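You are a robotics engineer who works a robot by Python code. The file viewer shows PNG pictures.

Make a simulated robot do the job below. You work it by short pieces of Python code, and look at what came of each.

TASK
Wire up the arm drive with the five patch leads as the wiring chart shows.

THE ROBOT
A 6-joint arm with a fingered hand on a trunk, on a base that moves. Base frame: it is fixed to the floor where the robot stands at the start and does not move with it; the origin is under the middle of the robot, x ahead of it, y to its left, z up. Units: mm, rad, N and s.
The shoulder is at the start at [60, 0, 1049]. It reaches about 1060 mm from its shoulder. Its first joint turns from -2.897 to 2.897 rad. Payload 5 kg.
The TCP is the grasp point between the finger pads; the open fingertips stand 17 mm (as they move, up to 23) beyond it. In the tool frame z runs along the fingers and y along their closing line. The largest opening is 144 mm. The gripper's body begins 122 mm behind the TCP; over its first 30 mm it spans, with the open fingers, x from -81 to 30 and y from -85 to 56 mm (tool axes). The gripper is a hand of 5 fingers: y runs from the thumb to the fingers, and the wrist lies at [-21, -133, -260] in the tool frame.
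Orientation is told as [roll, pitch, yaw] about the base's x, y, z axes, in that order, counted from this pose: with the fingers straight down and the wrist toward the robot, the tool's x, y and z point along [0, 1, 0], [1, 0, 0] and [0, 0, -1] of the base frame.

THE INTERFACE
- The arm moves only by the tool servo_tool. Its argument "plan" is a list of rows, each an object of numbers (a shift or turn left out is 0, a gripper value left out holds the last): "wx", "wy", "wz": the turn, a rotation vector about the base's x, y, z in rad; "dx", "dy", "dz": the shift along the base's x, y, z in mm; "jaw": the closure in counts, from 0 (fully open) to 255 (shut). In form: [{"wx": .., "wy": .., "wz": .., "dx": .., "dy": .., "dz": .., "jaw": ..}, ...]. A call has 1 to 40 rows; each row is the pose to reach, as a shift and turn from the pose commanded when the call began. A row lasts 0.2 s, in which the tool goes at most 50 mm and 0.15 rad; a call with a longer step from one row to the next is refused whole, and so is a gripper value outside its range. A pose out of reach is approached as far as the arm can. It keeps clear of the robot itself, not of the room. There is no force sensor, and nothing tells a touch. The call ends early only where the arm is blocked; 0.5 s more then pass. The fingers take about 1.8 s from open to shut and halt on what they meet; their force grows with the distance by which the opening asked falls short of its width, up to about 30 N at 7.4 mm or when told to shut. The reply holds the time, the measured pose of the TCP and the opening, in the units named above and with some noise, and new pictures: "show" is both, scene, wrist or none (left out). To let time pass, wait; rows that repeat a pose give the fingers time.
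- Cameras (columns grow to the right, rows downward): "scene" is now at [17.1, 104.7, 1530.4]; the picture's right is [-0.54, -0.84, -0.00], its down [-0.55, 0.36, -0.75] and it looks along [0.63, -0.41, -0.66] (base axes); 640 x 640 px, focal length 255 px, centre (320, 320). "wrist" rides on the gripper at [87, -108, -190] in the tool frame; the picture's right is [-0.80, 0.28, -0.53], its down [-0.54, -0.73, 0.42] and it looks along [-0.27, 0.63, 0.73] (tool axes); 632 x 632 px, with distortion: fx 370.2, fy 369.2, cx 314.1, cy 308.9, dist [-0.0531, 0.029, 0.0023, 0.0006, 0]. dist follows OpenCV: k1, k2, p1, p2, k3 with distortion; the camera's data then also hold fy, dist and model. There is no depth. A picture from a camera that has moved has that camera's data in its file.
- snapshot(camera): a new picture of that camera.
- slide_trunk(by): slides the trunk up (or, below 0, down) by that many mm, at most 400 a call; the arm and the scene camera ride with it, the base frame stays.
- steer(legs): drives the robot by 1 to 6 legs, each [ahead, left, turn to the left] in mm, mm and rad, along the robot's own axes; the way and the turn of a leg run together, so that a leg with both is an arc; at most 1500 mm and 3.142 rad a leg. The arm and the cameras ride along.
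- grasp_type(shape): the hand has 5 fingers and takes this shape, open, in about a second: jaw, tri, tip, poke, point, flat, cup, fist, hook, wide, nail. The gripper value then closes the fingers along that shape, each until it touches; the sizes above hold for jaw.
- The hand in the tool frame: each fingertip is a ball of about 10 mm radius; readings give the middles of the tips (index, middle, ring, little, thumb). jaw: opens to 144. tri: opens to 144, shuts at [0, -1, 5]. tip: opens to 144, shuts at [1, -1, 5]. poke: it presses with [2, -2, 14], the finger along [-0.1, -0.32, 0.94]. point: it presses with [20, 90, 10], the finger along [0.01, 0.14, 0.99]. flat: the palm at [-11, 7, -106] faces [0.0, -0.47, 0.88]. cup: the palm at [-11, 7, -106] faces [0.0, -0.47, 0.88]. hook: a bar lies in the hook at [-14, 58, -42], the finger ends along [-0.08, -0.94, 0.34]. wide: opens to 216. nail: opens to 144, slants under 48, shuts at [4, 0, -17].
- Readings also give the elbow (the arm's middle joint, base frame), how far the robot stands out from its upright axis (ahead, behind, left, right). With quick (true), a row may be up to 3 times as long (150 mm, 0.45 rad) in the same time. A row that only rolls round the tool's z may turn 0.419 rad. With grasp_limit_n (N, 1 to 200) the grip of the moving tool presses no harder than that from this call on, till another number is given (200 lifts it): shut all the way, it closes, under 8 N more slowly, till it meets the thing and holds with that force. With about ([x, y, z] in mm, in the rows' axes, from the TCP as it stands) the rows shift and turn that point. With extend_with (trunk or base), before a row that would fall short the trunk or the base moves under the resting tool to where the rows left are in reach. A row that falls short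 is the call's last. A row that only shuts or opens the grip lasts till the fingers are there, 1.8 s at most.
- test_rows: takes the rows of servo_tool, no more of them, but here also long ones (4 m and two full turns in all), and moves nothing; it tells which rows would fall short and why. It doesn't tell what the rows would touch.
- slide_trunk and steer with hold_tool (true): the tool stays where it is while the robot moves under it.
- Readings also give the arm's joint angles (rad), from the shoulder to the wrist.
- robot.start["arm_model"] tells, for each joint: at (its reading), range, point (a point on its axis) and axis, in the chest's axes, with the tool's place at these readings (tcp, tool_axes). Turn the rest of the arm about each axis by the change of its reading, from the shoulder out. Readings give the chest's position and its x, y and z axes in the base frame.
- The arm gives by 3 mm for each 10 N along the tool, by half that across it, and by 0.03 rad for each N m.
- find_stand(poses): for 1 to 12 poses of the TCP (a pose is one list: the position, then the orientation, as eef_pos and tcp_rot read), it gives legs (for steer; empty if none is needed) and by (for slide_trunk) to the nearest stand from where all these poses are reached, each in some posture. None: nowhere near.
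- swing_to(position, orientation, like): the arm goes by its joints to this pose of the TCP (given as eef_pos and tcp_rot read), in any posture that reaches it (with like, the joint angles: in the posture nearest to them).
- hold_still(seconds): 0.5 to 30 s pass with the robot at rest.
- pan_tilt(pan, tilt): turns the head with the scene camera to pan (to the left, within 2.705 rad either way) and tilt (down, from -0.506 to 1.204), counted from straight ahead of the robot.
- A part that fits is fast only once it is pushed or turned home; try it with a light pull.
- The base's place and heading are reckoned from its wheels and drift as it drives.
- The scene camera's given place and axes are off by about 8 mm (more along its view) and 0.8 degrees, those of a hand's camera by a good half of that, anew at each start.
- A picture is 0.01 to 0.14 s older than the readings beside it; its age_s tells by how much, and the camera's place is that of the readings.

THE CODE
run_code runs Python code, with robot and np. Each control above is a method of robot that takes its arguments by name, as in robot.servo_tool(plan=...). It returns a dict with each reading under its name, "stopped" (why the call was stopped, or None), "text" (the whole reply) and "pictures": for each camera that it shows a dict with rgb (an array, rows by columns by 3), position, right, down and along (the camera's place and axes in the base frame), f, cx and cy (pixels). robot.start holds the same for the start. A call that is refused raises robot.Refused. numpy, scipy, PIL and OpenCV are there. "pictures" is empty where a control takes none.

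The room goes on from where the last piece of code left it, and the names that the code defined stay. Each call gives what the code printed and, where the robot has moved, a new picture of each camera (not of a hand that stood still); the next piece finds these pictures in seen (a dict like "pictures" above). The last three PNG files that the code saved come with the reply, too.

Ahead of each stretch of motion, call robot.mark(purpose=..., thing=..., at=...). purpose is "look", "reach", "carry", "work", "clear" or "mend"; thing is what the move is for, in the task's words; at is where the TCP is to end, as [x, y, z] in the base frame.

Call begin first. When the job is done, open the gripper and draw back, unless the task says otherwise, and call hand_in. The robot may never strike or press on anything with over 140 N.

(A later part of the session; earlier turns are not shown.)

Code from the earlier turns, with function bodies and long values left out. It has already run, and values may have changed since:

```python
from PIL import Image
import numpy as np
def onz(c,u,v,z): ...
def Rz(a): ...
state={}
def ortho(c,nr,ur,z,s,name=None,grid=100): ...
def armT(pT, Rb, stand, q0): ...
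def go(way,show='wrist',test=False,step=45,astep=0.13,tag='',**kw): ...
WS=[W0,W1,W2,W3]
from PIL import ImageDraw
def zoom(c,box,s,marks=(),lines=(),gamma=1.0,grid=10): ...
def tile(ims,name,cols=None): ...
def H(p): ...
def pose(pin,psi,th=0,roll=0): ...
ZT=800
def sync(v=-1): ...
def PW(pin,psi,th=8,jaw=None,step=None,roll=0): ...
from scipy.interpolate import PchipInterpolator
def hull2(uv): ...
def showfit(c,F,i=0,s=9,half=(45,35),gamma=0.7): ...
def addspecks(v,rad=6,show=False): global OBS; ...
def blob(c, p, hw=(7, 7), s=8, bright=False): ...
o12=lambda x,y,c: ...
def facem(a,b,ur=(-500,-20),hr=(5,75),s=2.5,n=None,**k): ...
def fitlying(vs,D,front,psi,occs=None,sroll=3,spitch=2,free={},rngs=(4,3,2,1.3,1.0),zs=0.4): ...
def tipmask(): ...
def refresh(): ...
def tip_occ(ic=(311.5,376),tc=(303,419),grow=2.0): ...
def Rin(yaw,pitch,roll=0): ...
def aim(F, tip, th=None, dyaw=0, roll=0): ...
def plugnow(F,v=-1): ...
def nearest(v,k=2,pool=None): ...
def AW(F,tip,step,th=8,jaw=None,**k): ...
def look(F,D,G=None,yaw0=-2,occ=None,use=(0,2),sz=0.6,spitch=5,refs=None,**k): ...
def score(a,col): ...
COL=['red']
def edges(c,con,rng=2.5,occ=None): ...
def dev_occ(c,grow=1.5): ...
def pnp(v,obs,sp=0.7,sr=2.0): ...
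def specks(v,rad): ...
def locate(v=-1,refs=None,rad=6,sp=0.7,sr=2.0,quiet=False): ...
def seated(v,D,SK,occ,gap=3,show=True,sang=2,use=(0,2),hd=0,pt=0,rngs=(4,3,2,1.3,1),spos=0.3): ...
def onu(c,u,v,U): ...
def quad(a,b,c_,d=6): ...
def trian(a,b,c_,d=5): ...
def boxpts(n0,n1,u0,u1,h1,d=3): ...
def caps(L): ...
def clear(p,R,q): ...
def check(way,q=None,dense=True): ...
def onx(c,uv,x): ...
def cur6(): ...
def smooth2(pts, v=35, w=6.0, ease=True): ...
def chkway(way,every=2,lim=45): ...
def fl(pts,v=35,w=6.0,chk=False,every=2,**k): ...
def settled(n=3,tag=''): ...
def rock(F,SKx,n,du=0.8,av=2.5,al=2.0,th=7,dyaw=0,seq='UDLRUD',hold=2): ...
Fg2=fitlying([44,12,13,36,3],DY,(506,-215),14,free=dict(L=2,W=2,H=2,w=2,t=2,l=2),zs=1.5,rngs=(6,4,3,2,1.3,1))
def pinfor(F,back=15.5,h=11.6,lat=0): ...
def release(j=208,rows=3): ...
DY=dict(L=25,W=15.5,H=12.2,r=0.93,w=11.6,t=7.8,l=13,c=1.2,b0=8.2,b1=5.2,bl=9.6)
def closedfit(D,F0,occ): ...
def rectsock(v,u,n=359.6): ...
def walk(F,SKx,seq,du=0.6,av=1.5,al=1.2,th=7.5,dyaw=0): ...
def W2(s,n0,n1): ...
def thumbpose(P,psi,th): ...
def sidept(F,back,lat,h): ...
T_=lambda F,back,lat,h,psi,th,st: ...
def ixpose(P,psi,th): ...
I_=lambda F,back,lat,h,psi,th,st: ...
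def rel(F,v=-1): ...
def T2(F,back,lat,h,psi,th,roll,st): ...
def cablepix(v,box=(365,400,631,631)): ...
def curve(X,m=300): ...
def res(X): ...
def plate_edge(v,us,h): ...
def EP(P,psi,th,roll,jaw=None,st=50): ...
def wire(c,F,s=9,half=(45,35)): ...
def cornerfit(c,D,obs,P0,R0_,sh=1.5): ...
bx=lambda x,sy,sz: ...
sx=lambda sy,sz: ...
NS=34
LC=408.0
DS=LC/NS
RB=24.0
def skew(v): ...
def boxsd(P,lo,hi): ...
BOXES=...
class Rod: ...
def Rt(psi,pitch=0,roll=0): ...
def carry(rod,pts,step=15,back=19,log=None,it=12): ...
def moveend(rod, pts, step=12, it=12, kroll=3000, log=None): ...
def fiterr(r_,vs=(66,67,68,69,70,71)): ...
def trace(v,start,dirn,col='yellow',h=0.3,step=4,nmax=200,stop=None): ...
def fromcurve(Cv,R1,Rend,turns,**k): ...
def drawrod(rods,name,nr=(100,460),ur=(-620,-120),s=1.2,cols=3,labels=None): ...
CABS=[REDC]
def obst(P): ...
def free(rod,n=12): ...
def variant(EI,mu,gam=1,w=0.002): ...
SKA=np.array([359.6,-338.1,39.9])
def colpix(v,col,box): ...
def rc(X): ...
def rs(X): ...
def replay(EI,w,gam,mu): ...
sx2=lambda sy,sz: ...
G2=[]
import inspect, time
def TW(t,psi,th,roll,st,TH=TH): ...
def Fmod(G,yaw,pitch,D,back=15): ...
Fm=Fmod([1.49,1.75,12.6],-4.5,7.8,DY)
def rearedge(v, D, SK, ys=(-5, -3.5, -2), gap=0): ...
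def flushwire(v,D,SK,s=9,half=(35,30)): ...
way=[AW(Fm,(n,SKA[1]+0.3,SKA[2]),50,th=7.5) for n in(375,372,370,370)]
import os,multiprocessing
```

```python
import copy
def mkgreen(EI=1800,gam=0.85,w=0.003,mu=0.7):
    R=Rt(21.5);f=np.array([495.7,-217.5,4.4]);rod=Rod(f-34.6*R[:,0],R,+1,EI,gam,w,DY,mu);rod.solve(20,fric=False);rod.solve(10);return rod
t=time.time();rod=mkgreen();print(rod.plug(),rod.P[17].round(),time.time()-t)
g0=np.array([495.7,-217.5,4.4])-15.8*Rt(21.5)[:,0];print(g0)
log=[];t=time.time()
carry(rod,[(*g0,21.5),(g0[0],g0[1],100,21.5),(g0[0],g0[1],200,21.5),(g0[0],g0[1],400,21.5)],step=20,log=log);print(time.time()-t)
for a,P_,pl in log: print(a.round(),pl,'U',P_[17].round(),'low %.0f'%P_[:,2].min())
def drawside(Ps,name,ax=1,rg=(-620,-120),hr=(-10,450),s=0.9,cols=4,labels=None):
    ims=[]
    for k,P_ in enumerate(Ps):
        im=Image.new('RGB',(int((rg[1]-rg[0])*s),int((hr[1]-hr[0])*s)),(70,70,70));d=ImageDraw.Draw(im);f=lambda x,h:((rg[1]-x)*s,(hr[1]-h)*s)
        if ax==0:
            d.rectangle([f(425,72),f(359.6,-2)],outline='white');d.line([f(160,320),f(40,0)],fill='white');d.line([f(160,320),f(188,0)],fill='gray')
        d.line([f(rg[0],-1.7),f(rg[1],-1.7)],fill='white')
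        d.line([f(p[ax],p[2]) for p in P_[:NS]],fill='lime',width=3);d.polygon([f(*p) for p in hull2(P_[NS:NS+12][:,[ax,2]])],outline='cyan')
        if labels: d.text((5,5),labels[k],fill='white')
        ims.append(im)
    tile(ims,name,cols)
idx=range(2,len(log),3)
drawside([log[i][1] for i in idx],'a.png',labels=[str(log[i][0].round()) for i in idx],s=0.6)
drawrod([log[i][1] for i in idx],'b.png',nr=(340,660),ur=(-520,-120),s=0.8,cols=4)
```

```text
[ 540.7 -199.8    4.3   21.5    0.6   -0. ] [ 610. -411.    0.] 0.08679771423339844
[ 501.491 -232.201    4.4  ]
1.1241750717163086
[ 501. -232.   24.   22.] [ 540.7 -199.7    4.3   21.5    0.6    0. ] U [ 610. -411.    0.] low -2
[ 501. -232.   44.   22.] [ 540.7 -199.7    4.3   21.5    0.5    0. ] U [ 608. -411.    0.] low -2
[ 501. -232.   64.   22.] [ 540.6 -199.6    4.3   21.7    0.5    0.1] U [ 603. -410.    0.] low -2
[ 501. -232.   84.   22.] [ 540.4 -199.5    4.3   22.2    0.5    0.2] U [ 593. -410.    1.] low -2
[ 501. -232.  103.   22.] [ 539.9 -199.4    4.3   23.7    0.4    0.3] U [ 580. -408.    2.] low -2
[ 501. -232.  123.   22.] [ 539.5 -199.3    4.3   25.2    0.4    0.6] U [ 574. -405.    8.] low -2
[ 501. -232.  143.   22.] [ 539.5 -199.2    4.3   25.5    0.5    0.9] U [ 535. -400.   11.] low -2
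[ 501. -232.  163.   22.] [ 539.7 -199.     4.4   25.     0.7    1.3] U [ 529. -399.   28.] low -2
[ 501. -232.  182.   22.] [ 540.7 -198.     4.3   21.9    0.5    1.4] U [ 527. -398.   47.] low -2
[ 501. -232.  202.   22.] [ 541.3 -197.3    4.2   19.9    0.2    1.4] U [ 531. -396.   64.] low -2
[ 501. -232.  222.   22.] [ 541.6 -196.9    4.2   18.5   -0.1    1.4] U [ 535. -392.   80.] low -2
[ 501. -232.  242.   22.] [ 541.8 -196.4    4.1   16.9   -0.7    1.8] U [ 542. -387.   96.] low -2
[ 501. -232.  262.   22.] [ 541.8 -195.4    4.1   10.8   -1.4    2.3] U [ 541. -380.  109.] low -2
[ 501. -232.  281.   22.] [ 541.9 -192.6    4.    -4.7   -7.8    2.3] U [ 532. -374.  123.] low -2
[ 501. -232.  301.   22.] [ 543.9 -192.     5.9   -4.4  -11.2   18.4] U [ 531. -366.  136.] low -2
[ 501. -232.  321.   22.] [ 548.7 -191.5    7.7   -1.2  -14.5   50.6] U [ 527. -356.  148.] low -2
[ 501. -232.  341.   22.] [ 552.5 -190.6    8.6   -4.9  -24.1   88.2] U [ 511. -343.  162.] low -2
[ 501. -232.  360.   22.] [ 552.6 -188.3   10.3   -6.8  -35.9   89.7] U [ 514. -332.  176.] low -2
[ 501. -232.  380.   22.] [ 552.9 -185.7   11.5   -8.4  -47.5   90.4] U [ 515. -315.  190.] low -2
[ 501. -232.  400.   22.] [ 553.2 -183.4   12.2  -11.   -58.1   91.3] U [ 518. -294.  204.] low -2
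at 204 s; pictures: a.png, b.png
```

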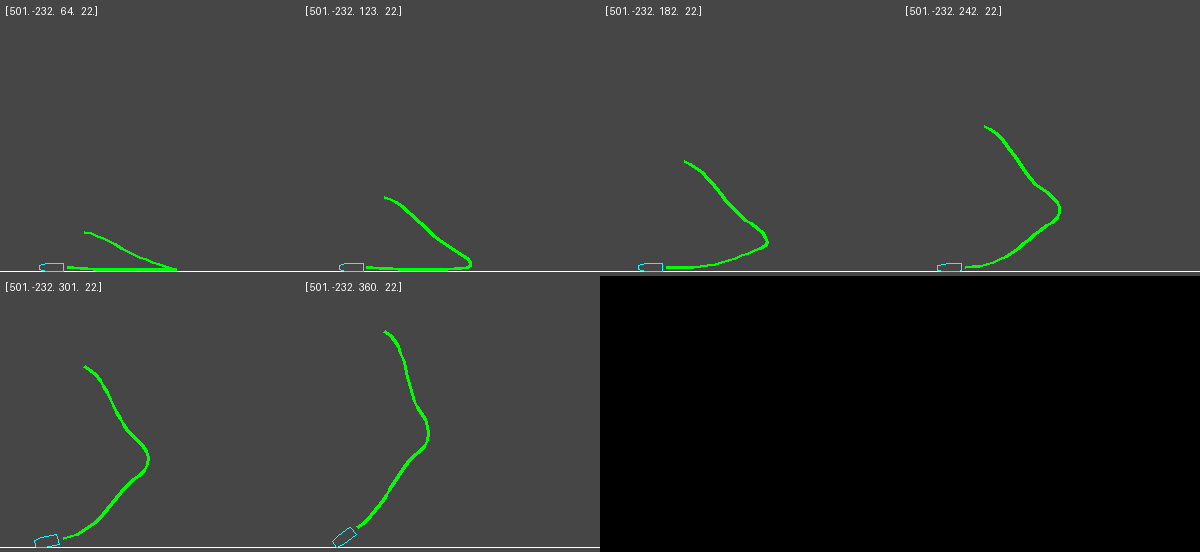

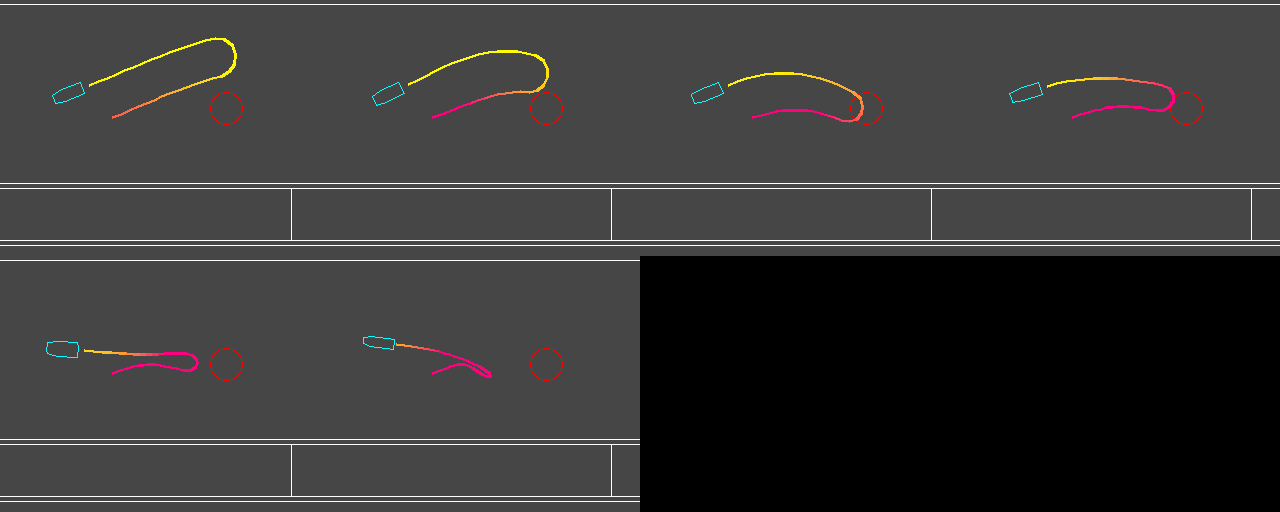

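```python
q0=np.array(state['r']['joint angles'])
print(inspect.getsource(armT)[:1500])
for psi in(-190,-180,-160,-140,-120,-100):
    print('psi',psi)
    for n in(230,250,270,290,310):
        row=[]
        for u in(-460,-500,-540,-580,-620):
            p,R=pose((n,u,11.6),psi,8,0);q,e,o=clear(p,R,q0);q,e,o=clear(p,R,q);k=min(o,key=lambda k:o[k][0]);row.append('%4.0f%s%s'%(o[k][0],k[0],'!' if e>1 else ' '))
        print('  n',n,row,'q7 %.2f'%q[6])
q=q0
for a in[(501,-232,12,21.5),(501,-200,250,21.5),(501,-200,520,21.5),(400,-380,520,21.5),(270,-520,520,21.5),(270,-520,400,21.5),(250,-420,250,-20),(250,-400,180,-50)]:
    for k in range(3): q,e,o=clear(*pose(a[:3],a[3],8,0),q)
    print(a,q.round(2),'err %.0f'%e,{k:'%.0f(%d)'%v for k,v in o.items() if v[0]<60})
print([j['range'] for j in robot.start['arm_model']['joints']] if 'joints' in robot.start['arm_model'] else robot.start['arm_model'])
```

```text
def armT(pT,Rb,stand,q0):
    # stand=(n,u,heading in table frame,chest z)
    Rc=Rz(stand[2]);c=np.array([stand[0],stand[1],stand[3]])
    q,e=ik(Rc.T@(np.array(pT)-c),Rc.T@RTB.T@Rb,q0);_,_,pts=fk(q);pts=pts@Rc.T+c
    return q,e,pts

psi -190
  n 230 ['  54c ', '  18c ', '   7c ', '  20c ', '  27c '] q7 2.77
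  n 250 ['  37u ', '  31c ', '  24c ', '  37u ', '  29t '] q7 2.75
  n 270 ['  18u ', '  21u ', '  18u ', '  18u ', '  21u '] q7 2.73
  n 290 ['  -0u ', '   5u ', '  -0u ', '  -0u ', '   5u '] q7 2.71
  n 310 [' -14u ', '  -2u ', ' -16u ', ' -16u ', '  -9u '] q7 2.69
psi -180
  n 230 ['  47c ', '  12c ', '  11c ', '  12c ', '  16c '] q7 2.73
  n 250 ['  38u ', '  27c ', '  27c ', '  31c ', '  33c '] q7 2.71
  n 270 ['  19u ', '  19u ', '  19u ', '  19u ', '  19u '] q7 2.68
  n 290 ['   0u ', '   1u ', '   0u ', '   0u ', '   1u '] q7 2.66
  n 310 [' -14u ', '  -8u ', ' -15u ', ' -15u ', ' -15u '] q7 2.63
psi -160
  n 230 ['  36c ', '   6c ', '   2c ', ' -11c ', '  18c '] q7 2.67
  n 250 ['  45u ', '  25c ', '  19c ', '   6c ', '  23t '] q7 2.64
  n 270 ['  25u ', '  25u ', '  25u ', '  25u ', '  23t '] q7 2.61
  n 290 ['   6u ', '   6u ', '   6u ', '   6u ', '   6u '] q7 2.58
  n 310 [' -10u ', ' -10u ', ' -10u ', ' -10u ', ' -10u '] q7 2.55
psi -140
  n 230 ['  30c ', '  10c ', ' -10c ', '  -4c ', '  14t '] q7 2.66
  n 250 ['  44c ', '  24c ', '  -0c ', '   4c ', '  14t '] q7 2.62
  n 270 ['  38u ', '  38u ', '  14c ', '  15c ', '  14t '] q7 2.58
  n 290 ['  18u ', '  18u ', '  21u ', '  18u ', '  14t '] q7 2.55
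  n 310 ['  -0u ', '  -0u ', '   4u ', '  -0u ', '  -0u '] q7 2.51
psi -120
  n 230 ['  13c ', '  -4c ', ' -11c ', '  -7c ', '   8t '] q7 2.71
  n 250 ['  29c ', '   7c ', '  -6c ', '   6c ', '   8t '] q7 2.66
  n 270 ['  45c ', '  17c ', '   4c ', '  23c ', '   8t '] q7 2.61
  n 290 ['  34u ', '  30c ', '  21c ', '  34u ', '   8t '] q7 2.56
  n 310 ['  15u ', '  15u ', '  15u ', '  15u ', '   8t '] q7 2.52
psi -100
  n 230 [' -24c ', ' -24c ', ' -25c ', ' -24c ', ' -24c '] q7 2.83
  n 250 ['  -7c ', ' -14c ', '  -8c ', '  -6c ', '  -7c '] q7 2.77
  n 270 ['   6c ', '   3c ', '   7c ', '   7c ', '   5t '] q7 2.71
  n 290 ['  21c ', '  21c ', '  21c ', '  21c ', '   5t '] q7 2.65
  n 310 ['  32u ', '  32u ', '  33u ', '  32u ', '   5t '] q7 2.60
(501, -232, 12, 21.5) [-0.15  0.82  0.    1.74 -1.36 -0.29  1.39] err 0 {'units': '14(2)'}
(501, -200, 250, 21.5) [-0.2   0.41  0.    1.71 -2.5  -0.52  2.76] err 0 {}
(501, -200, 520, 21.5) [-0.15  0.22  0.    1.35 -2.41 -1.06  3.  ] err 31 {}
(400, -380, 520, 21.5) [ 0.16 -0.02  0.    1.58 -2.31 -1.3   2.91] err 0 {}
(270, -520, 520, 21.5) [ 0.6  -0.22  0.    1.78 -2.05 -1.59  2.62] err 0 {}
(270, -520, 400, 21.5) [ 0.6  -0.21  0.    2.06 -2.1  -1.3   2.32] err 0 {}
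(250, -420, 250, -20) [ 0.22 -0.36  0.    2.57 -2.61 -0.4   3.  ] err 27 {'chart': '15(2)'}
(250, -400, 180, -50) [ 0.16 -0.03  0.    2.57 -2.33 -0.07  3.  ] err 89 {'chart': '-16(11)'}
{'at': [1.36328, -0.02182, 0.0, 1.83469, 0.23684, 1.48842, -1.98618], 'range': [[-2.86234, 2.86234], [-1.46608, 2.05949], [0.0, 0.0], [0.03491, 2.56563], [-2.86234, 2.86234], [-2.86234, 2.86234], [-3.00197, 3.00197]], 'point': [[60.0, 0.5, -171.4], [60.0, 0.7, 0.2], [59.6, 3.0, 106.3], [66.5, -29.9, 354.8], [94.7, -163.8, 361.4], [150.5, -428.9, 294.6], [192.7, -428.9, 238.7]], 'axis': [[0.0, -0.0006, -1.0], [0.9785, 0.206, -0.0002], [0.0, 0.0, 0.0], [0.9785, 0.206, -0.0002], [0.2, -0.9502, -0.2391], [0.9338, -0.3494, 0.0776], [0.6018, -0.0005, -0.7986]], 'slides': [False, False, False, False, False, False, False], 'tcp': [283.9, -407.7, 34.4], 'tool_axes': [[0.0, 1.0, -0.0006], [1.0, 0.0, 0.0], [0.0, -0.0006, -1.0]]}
at 204 s; pictures: none, as the robot has not moved
```

```python
def carry2(rod,pts,step=18,back=19,log=None,it=12,rest=3):
    pts=np.array([list(p)+[0]*(6-len(p)) for p in pts],float);d=np.diff(pts,axis=0);L=np.maximum(np.linalg.norm(d[:,:3],axis=1),np.abs(d[:,3:]).max(1)*1.8)+1e-6;ss=np.r_[0,np.cumsum(L)];f=PchipInterpolator(ss,pts)
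    for a in f(np.linspace(0,ss[-1],int(ss[-1]/step)+2))[1:]:
        R=Rt(a[3],a[5],a[4]);rod.hold(a[:3]-back*R[:,0],R);rod.solve(it)
        if log is not None: log.append((a,rod.P.copy(),rod.plug()))
    for k in range(rest): rod.solve(it)
    return rod
HS=np.array([525,-403.])
def hsclear(log): 
    return min(np.maximum(np.linalg.norm(P_[:,:2]-HS,axis=1)-22,P_[:,2]-24).min() for a,P_,pl in log)
VAR=[(1800,0.85,0.003,0.7),(1200,0.8,0.002,0.5),(2400,0.75,0.0035,0.95),(1500,1.2,0.002,0.85),(3500,0.8,0.006,0.6),(5000,0.8,0.004,0.8)]
HANG=[]
for v in VAR:
    rod=mkgreen(*v);log=[]
    carry2(rod,[(*g0,21.5),(505,-215,60,18),(505,-170,170,12),(500,-165,330,12),(480,-190,470,12),(440,-260,510,12)],log=log,rest=6)
    rod.solve(60,fric=False);rod.solve(10);HANG.append(rod);X=rod.R[NS]
    print(v,'heat sink %.0f'%hsclear(log),'plug',rod.plug()[:3],'low %.0f'%rod.P[:,2].min(),'axis',X[:,0].round(2),'top face toward psi %.0f'%(np.degrees(np.arctan2(X[1,2],X[0,2]))-90),'U',rod.P[17].round())
drawside([r.P for r in HANG],'a.png',ax=1,rg=(-420,-200),hr=(50,530),cols=6)
drawside([r.P for r in HANG],'b.png',ax=0,rg=(340,560),hr=(50,530),cols=6)
```

```text
(1800, 0.85, 0.003, 0.7) heat sink -3 plug [ 459.2 -316.8   94.3] low 81 axis [ 0.01  0.   -1.  ] top face toward psi -164 U [ 427. -326.  315.]
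(1200, 0.8, 0.002, 0.5) heat sink -6 plug [ 455.5 -313.5   89.6] low 77 axis [ 0.  0. -1.] top face toward psi -164 U [ 430. -321.  312.]
(2400, 0.75, 0.0035, 0.95) heat sink -4 plug [ 462.9 -320.3   99.3] low 86 axis [ 0.02  0.01 -1.  ] top face toward psi -160 U [ 424. -333.  318.]
(1500, 1.2, 0.002, 0.85) heat sink -8 plug [ 457.5 -317.8   93.8] low 81 axis [ 0.01  0.   -1.  ] top face toward psi -165 U [ 427. -325.  315.]
(3500, 0.8, 0.006, 0.6) heat sink 6 plug [ 467.9 -319.7  101.8] low 89 axis [ 0.04  0.01 -1.  ] top face toward psi -160 U [ 424. -335.  319.]
(5000, 0.8, 0.004, 0.8) heat sink -16 plug [ 477.4 -329.7  122.7] low 109 axis [ 0.08  0.06 -1.  ] top face toward psi -139 U [ 421. -367.  333.]
at 204 s; pictures: a.png, b.png
```

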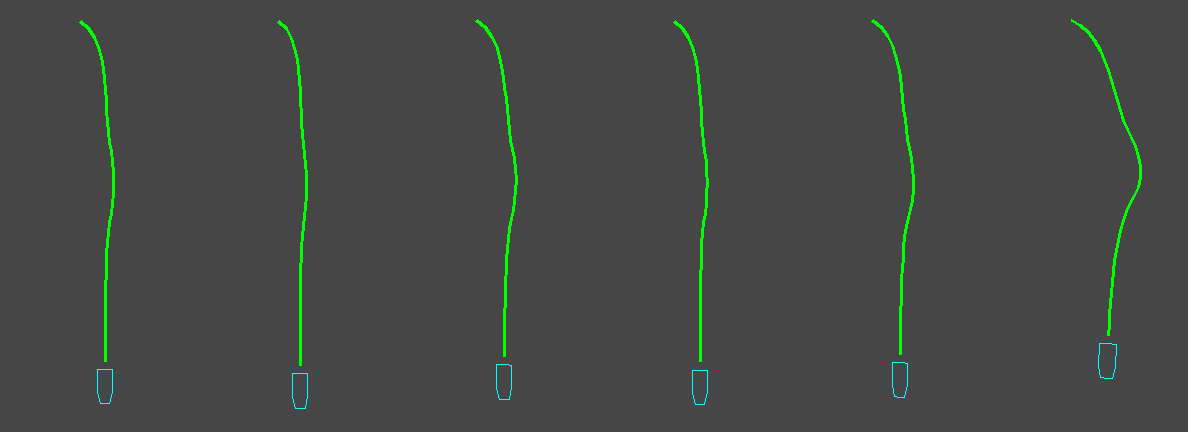

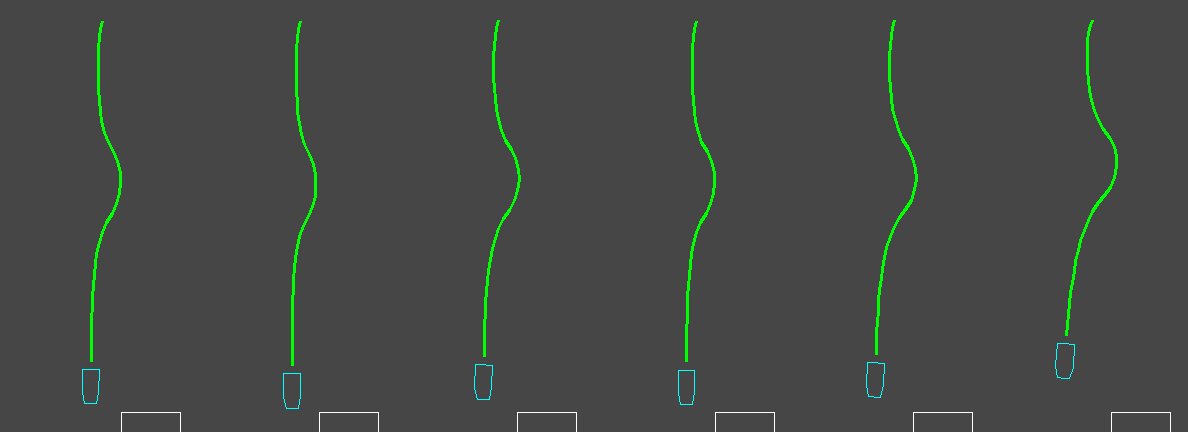

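```python
cands={'a':[(505,-205,50,21),(505,-150,150,21),(505,-130,260,21)],
'b':[(510,-205,50,21),(530,-160,150,21),(530,-150,260,21)],
'c':[(505,-190,40,21),(505,-130,110,15),(505,-120,260,12)],
'd':[(510,-205,50,30),(525,-160,150,35),(525,-150,260,25)],
'e':[(505,-205,50,10),(505,-150,150,0),(505,-130,260,0)],
'f':[(510,-180,40,21),(520,-120,130,21),(520,-110,260,15)]}
for k,cn in cands.items():
    out=[];pl=[]
    for v in VAR:
        rod=mkgreen(*v);log=[];carry2(rod,[(*g0,21.5)]+cn,log=log,rest=0);out.append(round(hsclear(log)));pl.append(rod.plug()[:2].round())
    print(k,out,pl[0],pl[2])
c=WS[90];print(H(onz(c,88,250,ZT)).round(),H(onz(c,65,228,ZT)).round(),H(onz(c,134,245,ZT)).round(),H(onz(c,99,266,ZT)).round())
tile([zoom(WS[90],(0,160,170,330),4,gamma=0.7),Image.fromarray(ortho(WS[44],(430,660),(-470,-170),ZT+1,2.3,grid=50))],'a.png')
```

```text
a [3, 0, 4, 0, 10, 5] [ 557. -183.] [ 555. -180.]
b [7, 5, 6, 4, 11, 15] [ 535. -196.] [ 538. -186.]
c [13, 15, 11, 14, 11, 12] [ 554. -170.] [ 575. -186.]
d [14, 10, 8, 9, 16, 20] [ 532. -198.] [ 534. -189.]
e [-4, -6, -2, -10, 2, -9] [ 568. -187.] [ 566. -184.]
f [20, 15, 10, 14, 11, 12] [ 535. -171.] [ 554. -176.]
[ 523. -394.   -0.] [ 546. -404.   -0.] [ 499. -416.   -0.] [ 510. -386.   -0.]
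at 204 s; pictures: a.png
```

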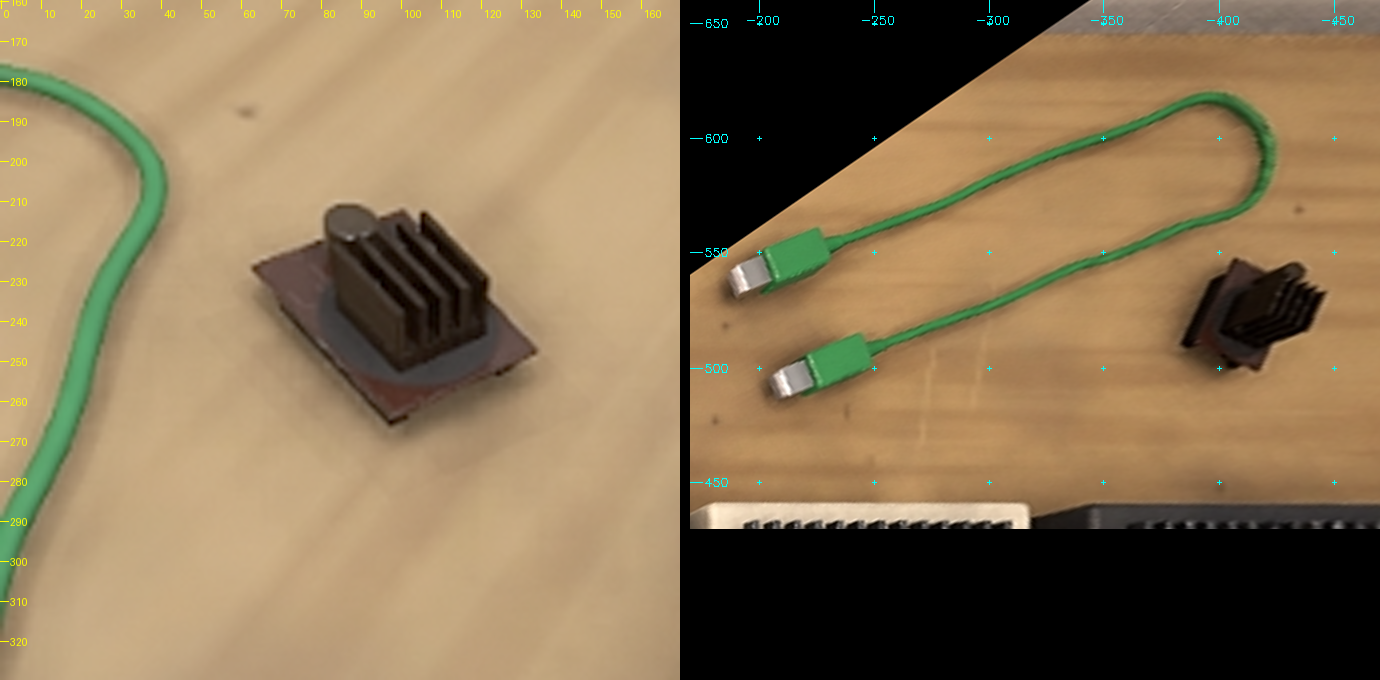

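```python
def hang(v,a,turn=1,D=None):
    R=Rt(a[3]);rod=Rod(np.array([440,-260,900.])-19*R[:,0],R,turn,*v[:3],D or DY,v[3])
    for k in range(12): rod.solve(40,fric=False)
    rod.hold(np.array(a[:3],float)-19*R[:,0],R);rod.solve(5,fric=False);return rod
H0=[hang(v,(270,-500,700,0)) for v in VAR]
for r_ in H0: X=r_.R[NS];print((r_.plug()[:3]-[270,-500,700]).round(),'%.0f'%(np.degrees(np.arctan2(X[1,2],X[0,2]))-90))
def start(i,a):
    r_=copy.deepcopy(H0[i]);Q=Rz(np.radians(a[3]));R=Rt(a[3]);r_.R=Q@r_.R;r_.hold(np.array(a[:3],float)-19*R[:,0],R);r_.anch=None;r_.solve(3);return r_
END=[(310,-378,41,-90),(344,-378,40,-90)]
def lay(i,path,log=None):
    r_=start(i,path[0]);return carry2(r_,list(path)+END,log=log,step=20,it=10)
C={'a':[(275,-520,445,10),(270,-450,340,5),(265,-390,230,-45),(275,-378,120,-80)],
   'b':[(275,-500,445,30),(245,-420,340,25),(260,-380,230,-45),(275,-378,120,-80)],
   'c':[(280,-560,445,10),(270,-480,340,0),(265,-400,230,-45),(275,-378,120,-80)],
   'd':[(290,-500,445,0),(260,-430,340,-10),(265,-370,230,-50),(280,-360,120,-80)]}
Ps=[];lab=[];t=time.time()
for k,p_ in C.items():
    for i in(0,1,4,5):
        r_=lay(i,p_);Ps.append(r_.P);lab.append(k+str(i)+str(r_.plug()));print(k,i,r_.plug())
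print(time.time()-t)
drawrod(Ps,'a.png',nr=(100,440),ur=(-700,-280),s=0.8,cols=4,labels=lab)
```

```text
[   7.  -59. -416.] -175
[   4.  -56. -420.] -176
[  10.  -64. -411.] -172
[   5.  -60. -416.] -177
[  15.  -64. -408.] -171
[  22.  -76. -387.] -151
a 0 [ 327.9 -552.5    4.3 -124.7    0.4    0. ]
a 1 [ 300.7 -544.9    4.3 -138.6    0.2    0. ]
a 4 [ 300.8 -536.3    4.4 -138.2    1.1   -0.1]
a 5 [ 292.8 -540.8    4.3 -127.1    0.5    0.1]
b 0 [ 337.  -547.7    4.3 -122.3    0.5   -0. ]
b 1 [ 338.4 -539.5    4.3 -121.4    0.3    0. ]
b 4 [ 297.9 -503.1    4.3 -125.5    0.7    0.1]
b 5 [ 326.1 -495.7    4.3 -107.6    0.5    0.1]
c 0 [ 297.3 -581.5    4.3 -141.     0.4   -0. ]
c 1 [ 343.3 -637.8    4.3 -158.1    0.5    0.1]
c 4 [ 304.4 -575.7    4.4 -137.6    1.1   -0.1]
c 5 [ 306.5 -564.1    4.3 -128.1    0.6    0. ]
d 0 [ 259.6 -550.1    4.3 -164.5    0.7  179.7]
d 1 [ 275.2 -528.5    4.3 -150.3    0.2   -0. ]
d 4 [ 294.9 -521.6    4.4 -138.     0.9   -0.1]
d 5 [ 287.2 -518.7    4.3 -128.4    0.4    0.1]
18.87654209136963
at 204 s; pictures: a.png
```

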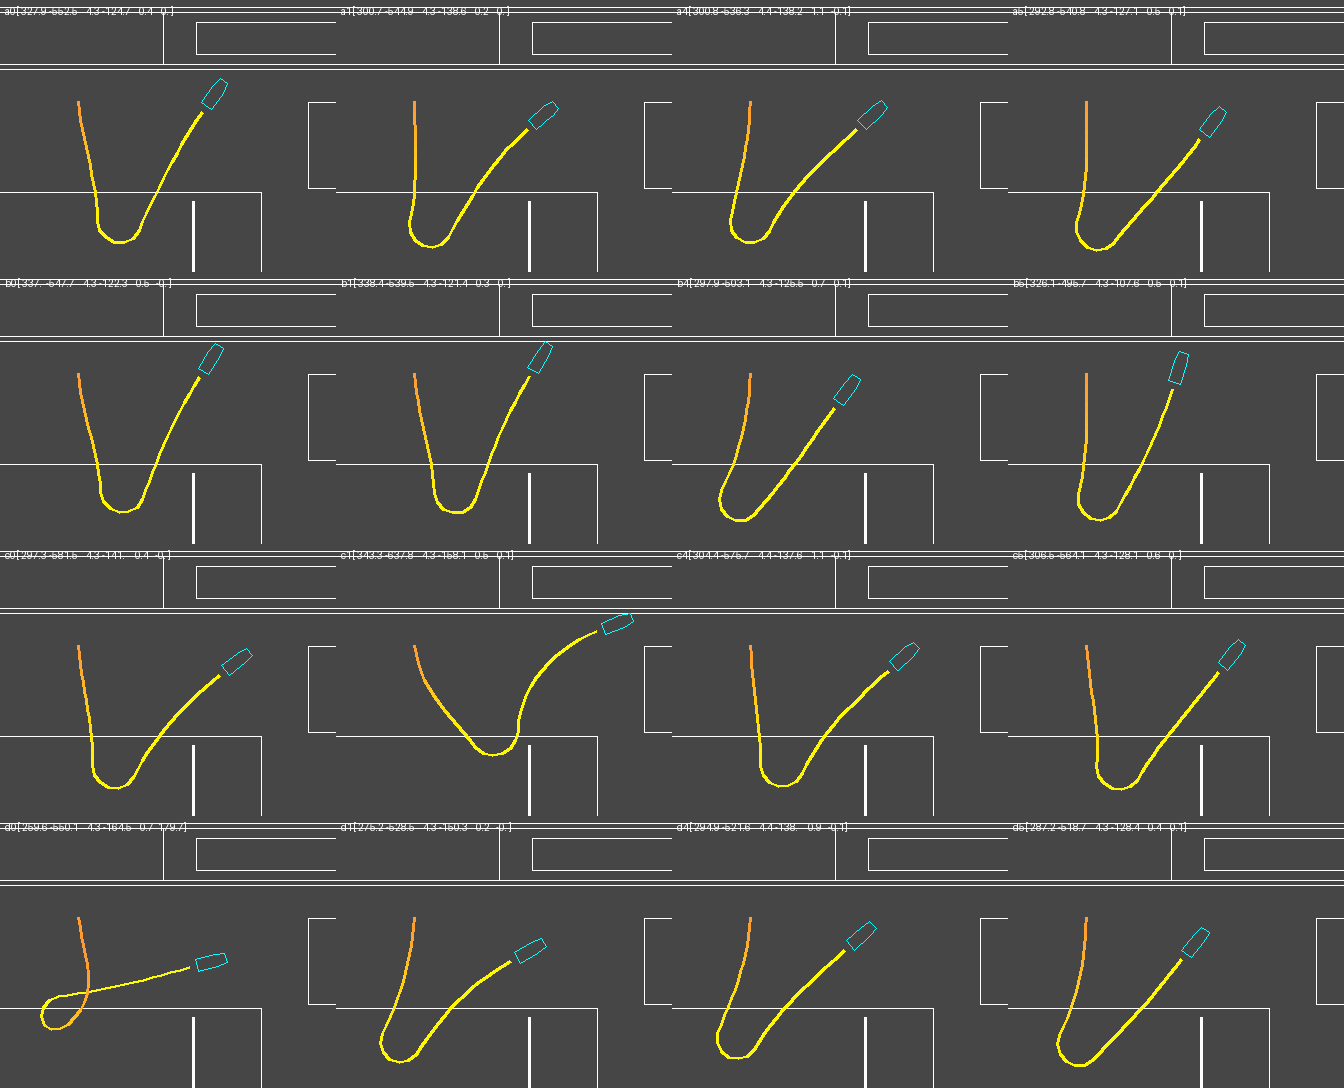

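```python
QG=np.array([-0.45,0.75,0,1.75,-0.6,1.3,2.6])
def graspclr(pl,back=15.8):
    x=Rt(pl[3])[:,0];a=pl[:3]-back*x;ps=(pl[3]+270)%360-270
    q,e,o=clear(*pose((a[0],a[1],11.6),ps,8,0),QG);q,e,o=clear(*pose((a[0],a[1],11.6),ps,8,0),q);return min(v[0] for v in o.values())-e
def handok(path,q=np.array([0.6,-0.1,0,1.9,1.0,1.3,-0.8])):
    pts=np.array([list(p)+[0]*(6-len(p)) for p in path],float);ss=np.r_[0,np.cumsum(np.linalg.norm(np.diff(pts[:,:3],axis=0),axis=1))];f=PchipInterpolator(ss,pts);m=99;q6=9;q4=0;em=0
    for k,a in enumerate(f(np.linspace(0,ss[-1],22))):
        for _ in range(3 if k==0 else 1): q,e,o=clear(*pose(a[:3]+[0,0,7],a[3],8+a[5],a[4]),q)
        m=min(m,o['chart'][0],o['wall'][0],o['card'][0]);q6=min(q6,q[5]);q4=max(q4,q[3]);em=max(em,e)
    return m,q6,q4,em
def strutclr(log):
    m=99
    for a,P_,pl in log:
        n0=188-28*np.clip(P_[:,2],0,320)/320;d=np.hypot(np.maximum(P_[:,0]-n0,0),P_[:,1]+522);m=min(m,np.where(P_[:,2]<320,d,99).min())
    return m
def score(path,idx):
    out=[]
    for i in idx:
        log=[];r_=lay(i,path,log);pl=r_.plug();s=min(graspclr(pl),18) if abs(pl[5])<10 else(-10 if abs(pl[5])>170 else -40)
        s-=max(0,10-strutclr(log));out.append((s,pl))
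        if s<0 and len(out)<3: break
    return out
for k,p_ in C.items(): print(k,np.round(handok(p_+END[:1]),2))
rng=np.random.default_rng(1);RES=[]
def sample():
    nT,uT=rng.uniform(255,295),rng.uniform(-540,-440);ps=rng.uniform(-5,40)
    return [(nT,uT,445,ps),(nT+rng.uniform(-35,10),uT+rng.uniform(30,100),340,ps+rng.uniform(-35,0)),(rng.uniform(265,305),rng.uniform(-430,-350),230,rng.uniform(-85,-45)),(rng.uniform(280,315),rng.uniform(-410,-365),120,rng.uniform(-110,-75))]
def search(T,gen):
    t=time.time()
    while time.time()-t<T:
        p_=[tuple(np.round(x)) for x in gen()];m,q6,q4,em=handok(p_+END[:1])
        if m<14 or q6<0.25 or q4>2.53 or em>1: continue
        o=score(p_,range(len(VAR)));RES.append((np.mean([x[0] for x in o]) if len(o)==len(VAR) else -50,p_,o))
    RES.sort(key=lambda x:-x[0])
    print(len(RES))
    for s,p_,o in RES[:6]: print('%.1f'%s,np.array(p_).astype(int).tolist(),[round(x[0]) for x in o])
search(150,sample)
```

```text
a [-8.54  0.47  2.56  0.  ]
b [-9.25  0.5   2.57  3.09]
c [-8.73  0.48  2.56  0.  ]
d [-5.11  0.57  2.54  0.  ]
46
15.7 [[274, -460, 445, 24], [264, -369, 340, -4], [269, -399, 230, -80], [299, -384, 120, -105]] [18, 6, 16, 18, 18, 18]
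13.8 [[270, -452, 445, 10], [256, -388, 340, -14], [296, -426, 230, -76], [309, -382, 120, -92]] [18, 3, 18, 18, 18, 8]
8.7 [[263, -492, 445, 12], [256, -445, 340, -19], [284, -379, 230, -70], [315, -392, 120, -100]] [9, 9, 9, 8, 9, 8]
0.6 [[260, -504, 445, -1], [252, -456, 340, -27], [277, -422, 230, -55], [303, -383, 120, -109]] [2, 1, 2, -9, 9, -1]
-4.3 [[263, -505, 445, 19], [247, -466, 340, 18], [293, -363, 230, -71], [313, -373, 120, -76]] [11, 12, -50, 8, -16, 7]
-50.0 [[275, -445, 445, 1], [283, -393, 340, -19], [298, -397, 230, -63], [281, -376, 120, -91]] [8, -4]
at 204 s; pictures: none, as the robot has not moved
```

```python
for s,p_,o in RES[:3]: print([x[1].tolist() for x in o])
def near(sig=1.0):
    b=np.array(RES[rng.integers(0,3)][1],float);return [tuple(x) for x in b+rng.normal(size=b.shape)*np.array([8,12,0,8])*sig]
search(170,near)
for s,p_,o in RES[:3]: print([x[1][[0,1,3,5]].round().tolist() for x in o])
```

```text
[[290.6, -478.4, 4.3, -144.6, 0.4, -0.0], [313.1, -504.0, 4.3, -139.8, 0.4, 0.0], [322.5, -429.0, 4.3, -119.8, 0.4, 0.1], [288.2, -475.1, 4.3, -139.8, 0.2, 0.0], [295.1, -475.1, 4.3, -141.1, 0.8, -0.1], [306.0, -445.5, 4.3, -115.3, 0.4, 0.4]]
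[[270.2, -489.8, 4.3, -153.0, 0.5, -0.0], [339.4, -501.9, 4.3, -117.4, 0.4, 0.1], [264.6, -491.6, 4.3, -161.9, 0.7, 0.3], [265.2, -489.8, 4.3, -160.6, 0.4, 0.1], [279.6, -489.9, 4.5, -153.3, 1.3, -0.1], [277.3, -473.7, 4.3, -129.5, 0.3, 0.3]]
[[256.0, -520.9, 4.3, -176.5, 0.7, -0.0], [253.6, -524.7, 4.3, -173.3, 0.5, -0.0], [264.1, -535.4, 4.4, -166.8, 0.9, -0.0], [261.0, -527.8, 4.3, -159.7, 0.5, -0.0], [290.8, -524.5, 4.4, -148.5, 1.0, -0.1], [273.6, -509.8, 4.3, -132.7, 0.3, 0.2]]
85
18.0 [[259, -447, 445, 19], [263, -331, 340, -19], [279, -409, 230, -80], [300, -386, 120, -102]] [18, 18, 18, 18, 18, 18]
15.7 [[274, -460, 445, 24], [264, -369, 340, -4], [269, -399, 230, -80], [299, -384, 120, -105]] [18, 6, 16, 18, 18, 18]
15.2 [[274, -477, 445, 30], [268, -361, 340, 3], [269, -424, 230, -77], [295, -376, 120, -105]] [18, 4, 18, 16, 18, 18]
14.4 [[277, -447, 445, 14], [252, -394, 340, -11], [315, -406, 230, -73], [298, -402, 120, -88]] [18, 8, 18, 18, 15, 10]
13.8 [[270, -452, 445, 10], [256, -388, 340, -14], [296, -426, 230, -76], [309, -382, 120, -92]] [18, 3, 18, 18, 18, 8]
12.6 [[272, -452, 445, 17], [257, -382, 340, -14], [288, -425, 230, -75], [316, -378, 120, -94]] [18, 18, 18, 18, -10, 13]
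[[272.0, -457.0, -131.0, 0.0], [280.0, -459.0, -137.0, 0.0], [271.0, -457.0, -129.0, 0.0], [233.0, -493.0, -174.0, -0.0], [299.0, -454.0, -130.0, 0.0], [294.0, -443.0, -122.0, 0.0]]
[[291.0, -478.0, -145.0, -0.0], [313.0, -504.0, -140.0, 0.0], [322.0, -429.0, -120.0, 0.0], [288.0, -475.0, -140.0, 0.0], [295.0, -475.0, -141.0, -0.0], [306.0, -446.0, -115.0, 0.0]]
[[294.0, -480.0, -135.0, -0.0], [334.0, -506.0, -122.0, -0.0], [292.0, -481.0, -129.0, 0.0], [297.0, -483.0, -146.0, -0.0], [314.0, -464.0, -124.0, 0.0], [311.0, -447.0, -126.0, 0.0]]
at 204 s; pictures: none, as the robot has not moved
```

```python
sync(90); print(cur6())
gp=pinfor(Fg2,15.8,11.6);print(gp)
ptsG=[(343,-339,62,-94.5,8,0),(342,-339,90,-94,8,0),(362,-330,140,-80,8,0),(425,-290,185,-40,8,0),(485,-248,165,2,8,0),(gp[0],gp[1],95,21.5,8,0),(gp[0],gp[1],40,21.5,8,0)]
fl(ptsG,v=38,w=7.5,chk=True,every=1)
```

```text
[np.float64(346.5615686419895), np.float64(-334.66715019003817), np.float64(46.7481427345931), np.float64(-94.55351923866344), np.float64(7.698994388953681), np.float64(0.16542207256866437)]
[ 501.521 -232.208   11.6  ]
21 rows
0 [ 344. -338.   57.] [-0.46  0.61  0.    1.98 -1.08  1.14  2.43] err 0 {'units': '3(0)'}
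1 [ 342. -339.   82.] [-0.46  0.55  0.    2.   -1.07  1.18  2.38] err 0 {'units': '12(0)'}
2 [ 347. -337.  113.] [-0.46  0.47  0.    2.02 -1.09  1.19  2.29] err 0 {'units': '32(3)'}
3 [ 360. -331.  137.] [-0.46  0.41  0.    2.05 -1.13  1.14  2.19] err 0 {}
4 [ 371. -325.  150.] [-0.45  0.37  0.    2.06 -1.16  1.08  2.12] err 0 {}
5 [ 382. -319.  162.] [-0.44  0.34  0.    2.07 -1.19  1.02  2.05] err 0 {}
6 [ 393. -311.  172.] [-0.43  0.31  0.    2.08 -1.2   0.94  1.98] err 0 {}
7 [ 405. -304.  179.] [-0.41  0.29  0.    2.08 -1.21  0.86  1.91] err 0 {}
8 [ 416. -296.  184.] [-0.39  0.28  0.    2.08 -1.21  0.76  1.83] err 0 {}
9 [ 427. -289.  185.] [-0.37  0.28  0.    2.07 -1.2   0.66  1.76] err 0 {}
10 [ 438. -281.  184.] [-0.34  0.29  0.    2.06 -1.19  0.55  1.68] err 0 {}
11 [ 449. -274.  182.] [-0.31  0.31  0.    2.04 -1.15  0.45  1.57] err 0 {}
12 [ 460. -267.  179.] [-0.28  0.34  0.    2.02 -1.06  0.34  1.42] err 0 {}
13 [ 470. -260.  175.] [-0.25  0.37  0.    1.99 -0.87  0.24  1.17] err 0 {}
14 [ 479. -253.  170.] [-0.22  0.4   0.    1.95 -0.47  0.17  0.68] err 0 {}
15 [ 487. -246.  162.] [-0.2   0.44  0.    1.91  0.2   0.16 -0.09] err 0 {}
16 [ 495. -239.  141.] [-0.17  0.52  0.    1.85  0.8   0.23 -0.87] err 0 {}
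17 [ 501. -233.  110.] [-0.15  0.61  0.    1.79  1.04  0.3  -1.26] err 0 {}
18 [ 502. -232.   78.] [-0.15  0.68  0.    1.78  1.23  0.3  -1.47] err 0 {'units': '44(0)'}
19 [ 502. -232.   52.] [-0.15  0.73  0.    1.77  1.4   0.29 -1.64] err 0 {'units': '32(1)'}
20 [ 502. -232.   40.] [-0.15  0.76  0.    1.76  1.47  0.29 -1.72] err 0 {'units': '27(1)'}
at 204 s; pictures: none, as the robot has not moved
```

```python
ptsG=[(343,-339,62,-94.5,8,0),(342,-339,90,-94,8,0),(362,-330,130,-80,8,5),(425,-290,160,-42,8,20),(480,-250,150,2,8,22),(gp[0]-2,gp[1]-2,95,20,8,9),(gp[0],gp[1],40,21.5,8,0)]
fl(ptsG,v=38,w=7.0,chk=True,every=1)
```

```text
23 rows
0 [ 344. -338.   57.] [-0.46  0.61  0.    1.98 -1.08  1.14  2.43] err 0 {'units': '3(0)'}
1 [ 342. -339.   83.] [-0.46  0.55  0.    2.   -1.07  1.18  2.38] err 0 {'units': '12(0)'}
2 [ 346. -337.  108.] [-0.45  0.48  0.    2.03 -1.08  1.17  2.3 ] err 0 {'units': '28(3)'}
3 [ 357. -332.  125.] [-0.42  0.4   0.    2.06 -1.07  1.06  2.2 ] err 0 {'units': '38(3)'}
4 [ 367. -327.  135.] [-0.39  0.36  0.    2.08 -1.04  0.96  2.09] err 0 {}
5 [ 378. -321.  142.] [-0.35  0.34  0.    2.08 -0.99  0.87  1.96] err 0 {}
6 [ 388. -315.  149.] [-0.31  0.32  0.    2.06 -0.89  0.78  1.78] err 0 {}
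7 [ 399. -308.  154.] [-0.26  0.33  0.    2.03 -0.76  0.72  1.57] err 0 {}
8 [ 410. -301.  158.] [-0.23  0.35  0.    1.98 -0.63  0.69  1.33] err 0 {}
9 [ 420. -294.  160.] [-0.21  0.38  0.    1.93 -0.51  0.67  1.11] err 0 {}
10 [ 429. -287.  160.] [-0.19  0.41  0.    1.88 -0.43  0.67  0.92] err 0 {}
11 [ 438. -281.  160.] [-0.18  0.44  0.    1.83 -0.34  0.67  0.73] err 0 {}
12 [ 447. -275.  159.] [-0.18  0.48  0.    1.78 -0.27  0.68  0.54] err 0 {}
13 [ 456. -268.  157.] [-0.17  0.52  0.    1.72 -0.2   0.7   0.35] err 0 {}
14 [ 464. -262.  155.] [-0.17  0.56  0.    1.66 -0.14  0.73  0.17] err 0 {}
15 [ 472. -256.  153.] [-0.17  0.6   0.    1.59 -0.1   0.77  0.  ] err 0 {}
16 [ 479. -251.  150.] [-0.17  0.64  0.    1.54 -0.06  0.81 -0.14] err 0 {}
17 [ 486. -245.  144.] [-0.17  0.67  0.    1.5  -0.01  0.8  -0.28] err 0 {}
18 [ 493. -240.  128.] [-0.17  0.68  0.    1.54  0.1   0.69 -0.43] err 0 {}
19 [ 498. -235.  106.] [-0.16  0.69  0.    1.6   0.31  0.54 -0.63] err 0 {}
20 [ 501. -233.   80.] [-0.15  0.71  0.    1.68  0.65  0.39 -0.93] err 0 {}
21 [ 501. -232.   53.] [-0.15  0.74  0.    1.74  1.17  0.3  -1.41] err 0 {'units': '33(1)'}
22 [ 502. -232.   40.] [-0.15  0.76  0.    1.76  1.47  0.29 -1.72] err 0 {'units': '27(1)'}
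at 204 s; pictures: none, as the robot has not moved
```

```python
c6=cur6();state['jaw']=None
robot.mark(purpose='clear',thing='second plug of the yellow lead',at=[float(x) for x in pose((342,-339,90),-94,8)[0]])
way=[PW((c6[0]+1,c6[1]-1,c6[2]),c6[3],8,210,50),PW((c6[0]+0.5,c6[1]-3.5,c6[2]),c6[3],8,210,50),PW((c6[0],c6[1]-4,c6[2]+2),c6[3],8,210,50),PW((345,-339,60),c6[3],8,210,50),PW((344,-339,78),c6[3],8,210,50)]
go(way,tag='y2 open',show='wrist');settled();locate(refs=[53,85,86,90]);sync()
print(state['r']['fingertips'])
print(rearedge(-1,DY,SKA,ys=(-6,-5,-4,4,5,6)))
flushwire(-1,DY,SKA).save('a.png')
```

```text
t 205.9 T [ 340.1 -336.6   81.9] err [-1.5  3.6 -0.9] [ 5.  7. -1.] w 23.9 q [-0.459, 0.567, 0.0, 1.977, -1.061, 1.182, 2.367]
W 91
settled after 1 d 0.0068
locate 91 specks 12 obs 208 med 0.29 dp [-0.068 -0.044  1.13   0.399  0.615 -0.073] sd [0.101 0.118 0.216 0.512 0.65  0.342]
pin [ 342.86 -336.63   77.9 ] psi -94.60 th 7.59 roll -0.21
[[0.0, 21.6, 6.0], [-11.7, -5.2, -74.7], [-35.7, -9.7, -85.8], [-52.2, -10.4, -93.9], [-1.0, -22.6, 4.2]]
[ 1.1   1.2   1.05 -0.25  3.9   1.15]
at 206 s; pictures: scene, wrist, a.png
```

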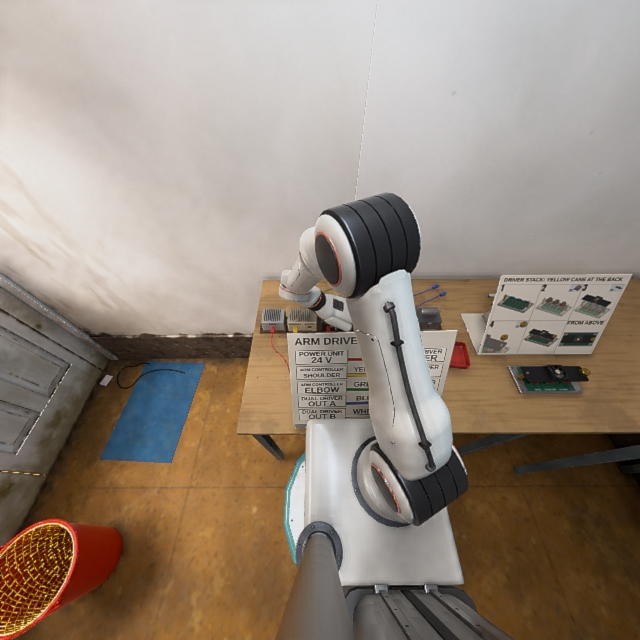

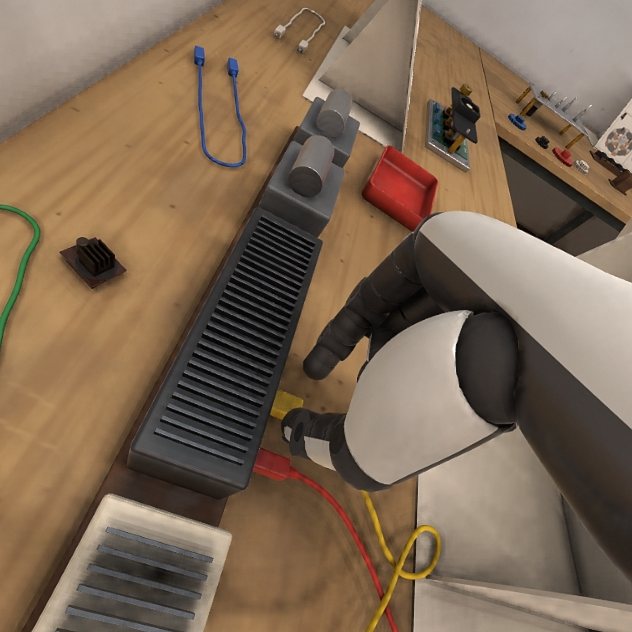

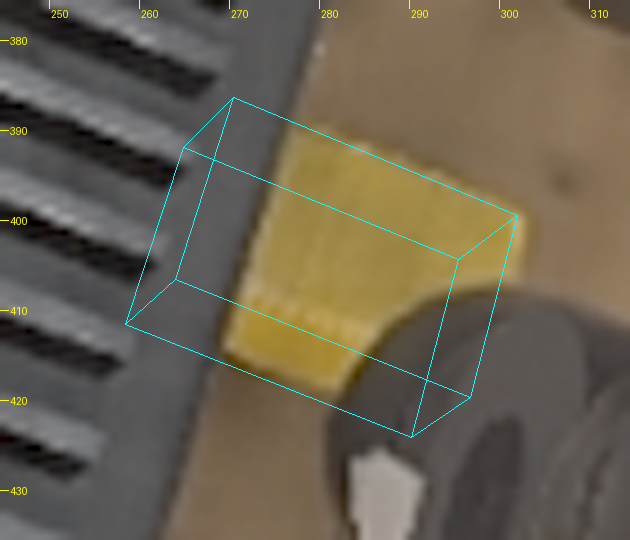

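```python
COL[0]='green'
ptsG=[(346,-337,105,-92,8,0,210),(365,-329,133,-79,8,6,210),(425,-290,160,-42,8,20,206),(480,-250,145,2,8,21,206),(gp[0]-2,gp[1]-2,92,20,8,8,206),(gp[0]+1,gp[1],62,21.5,8,2.5,206),(gp[0]+1,gp[1],42,21.5,8,0,206)]
robot.mark(purpose='reach',thing='first plug of the green lead',at=[float(x) for x in pose(gp,21.5,8)[0]])
fl(ptsG,v=30,w=7.0,tag='g1 pre');settled()
locate(refs=[44,91],rad=10,sp=1.5,sr=4)
```

```text
t 210.9 T [ 502.7 -236.7   47.2] err [-1.9 -3.   0.4] [ 5. -4.  2.] w 23.9 q [-0.14, 0.754, 0.0, 1.759, 1.475, 0.297, -1.73]
W 92
settled after 1 d 0.0039
locate 92 specks 5 obs 22 med 0.98 dp [-0.231 -0.585  0.861 -0.72  -1.091 -1.809] sd [0.158 0.162 0.291 1.324 2.629 0.809]
pin [ 500.98 -235.52   41.15] psi 21.54 th 8.28 roll 0.30
at 211 s; pictures: scene, wrist
```

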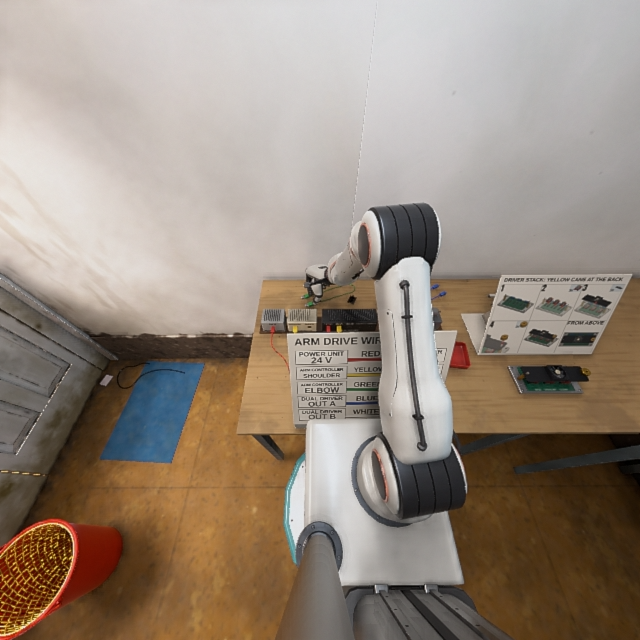

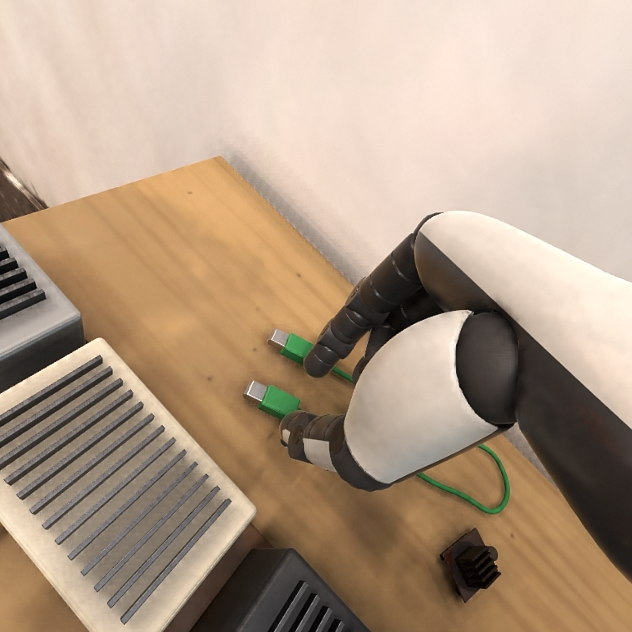

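```python
sync()
OO2=tip_occ((318,362),(299,431),1.0)
Fa=fitlying([92],DY,(495.7,-217.5),21.5,occs=[OO2])
Fa2=fitlying([92,44],DY,(495.7,-217.5),21.5,occs=[OO2,None],free={'L':2,'W':1,'H':1,'l':1.5,'w':1,'t':1})
tile([showfit(WS[92],Fa,0,s=8),showfit(WS[92],Fa2,0,s=8)],'a.png')
```

```text
Traceback (most recent call last):
  File "code54", line 11, in edges
    pg=255*(pr/255)**(1/GAM[0]);sc=score(pg,COL[0]);cr=[i for i in range(10,len(ts)-10) if sc[i]>0>=sc[i+1]]
                                   ~~~~~^^^^^^^^^^^
  File "code190", line 19, in score
    log=[];r_=lay(i,path,log);pl=r_.plug();s=min(graspclr(pl),18) if abs(pl[5])<10 else(-10 if abs(pl[5])>170 else -40)
              ~~~^^^^^^^^^^^^
  File "code189", line 11, in lay
    r_=start(i,path[0]);return carry2(r_,list(path)+END,log=log,step=20,it=10)
  File "code189", line 8, in start
    r_=copy.deepcopy(H0[i]);Q=Rz(np.radians(a[3]));R=Rt(a[3]);r_.R=Q@r_.R;r_.hold(np.array(a[:3],float)-19*R[:,0],R);r_.anch=None;r_.solve(3);return r_
                     ~~^^^
TypeError: list indices must be integers or slices, not str
at 211 s; pictures: none, as the robot has not moved
```

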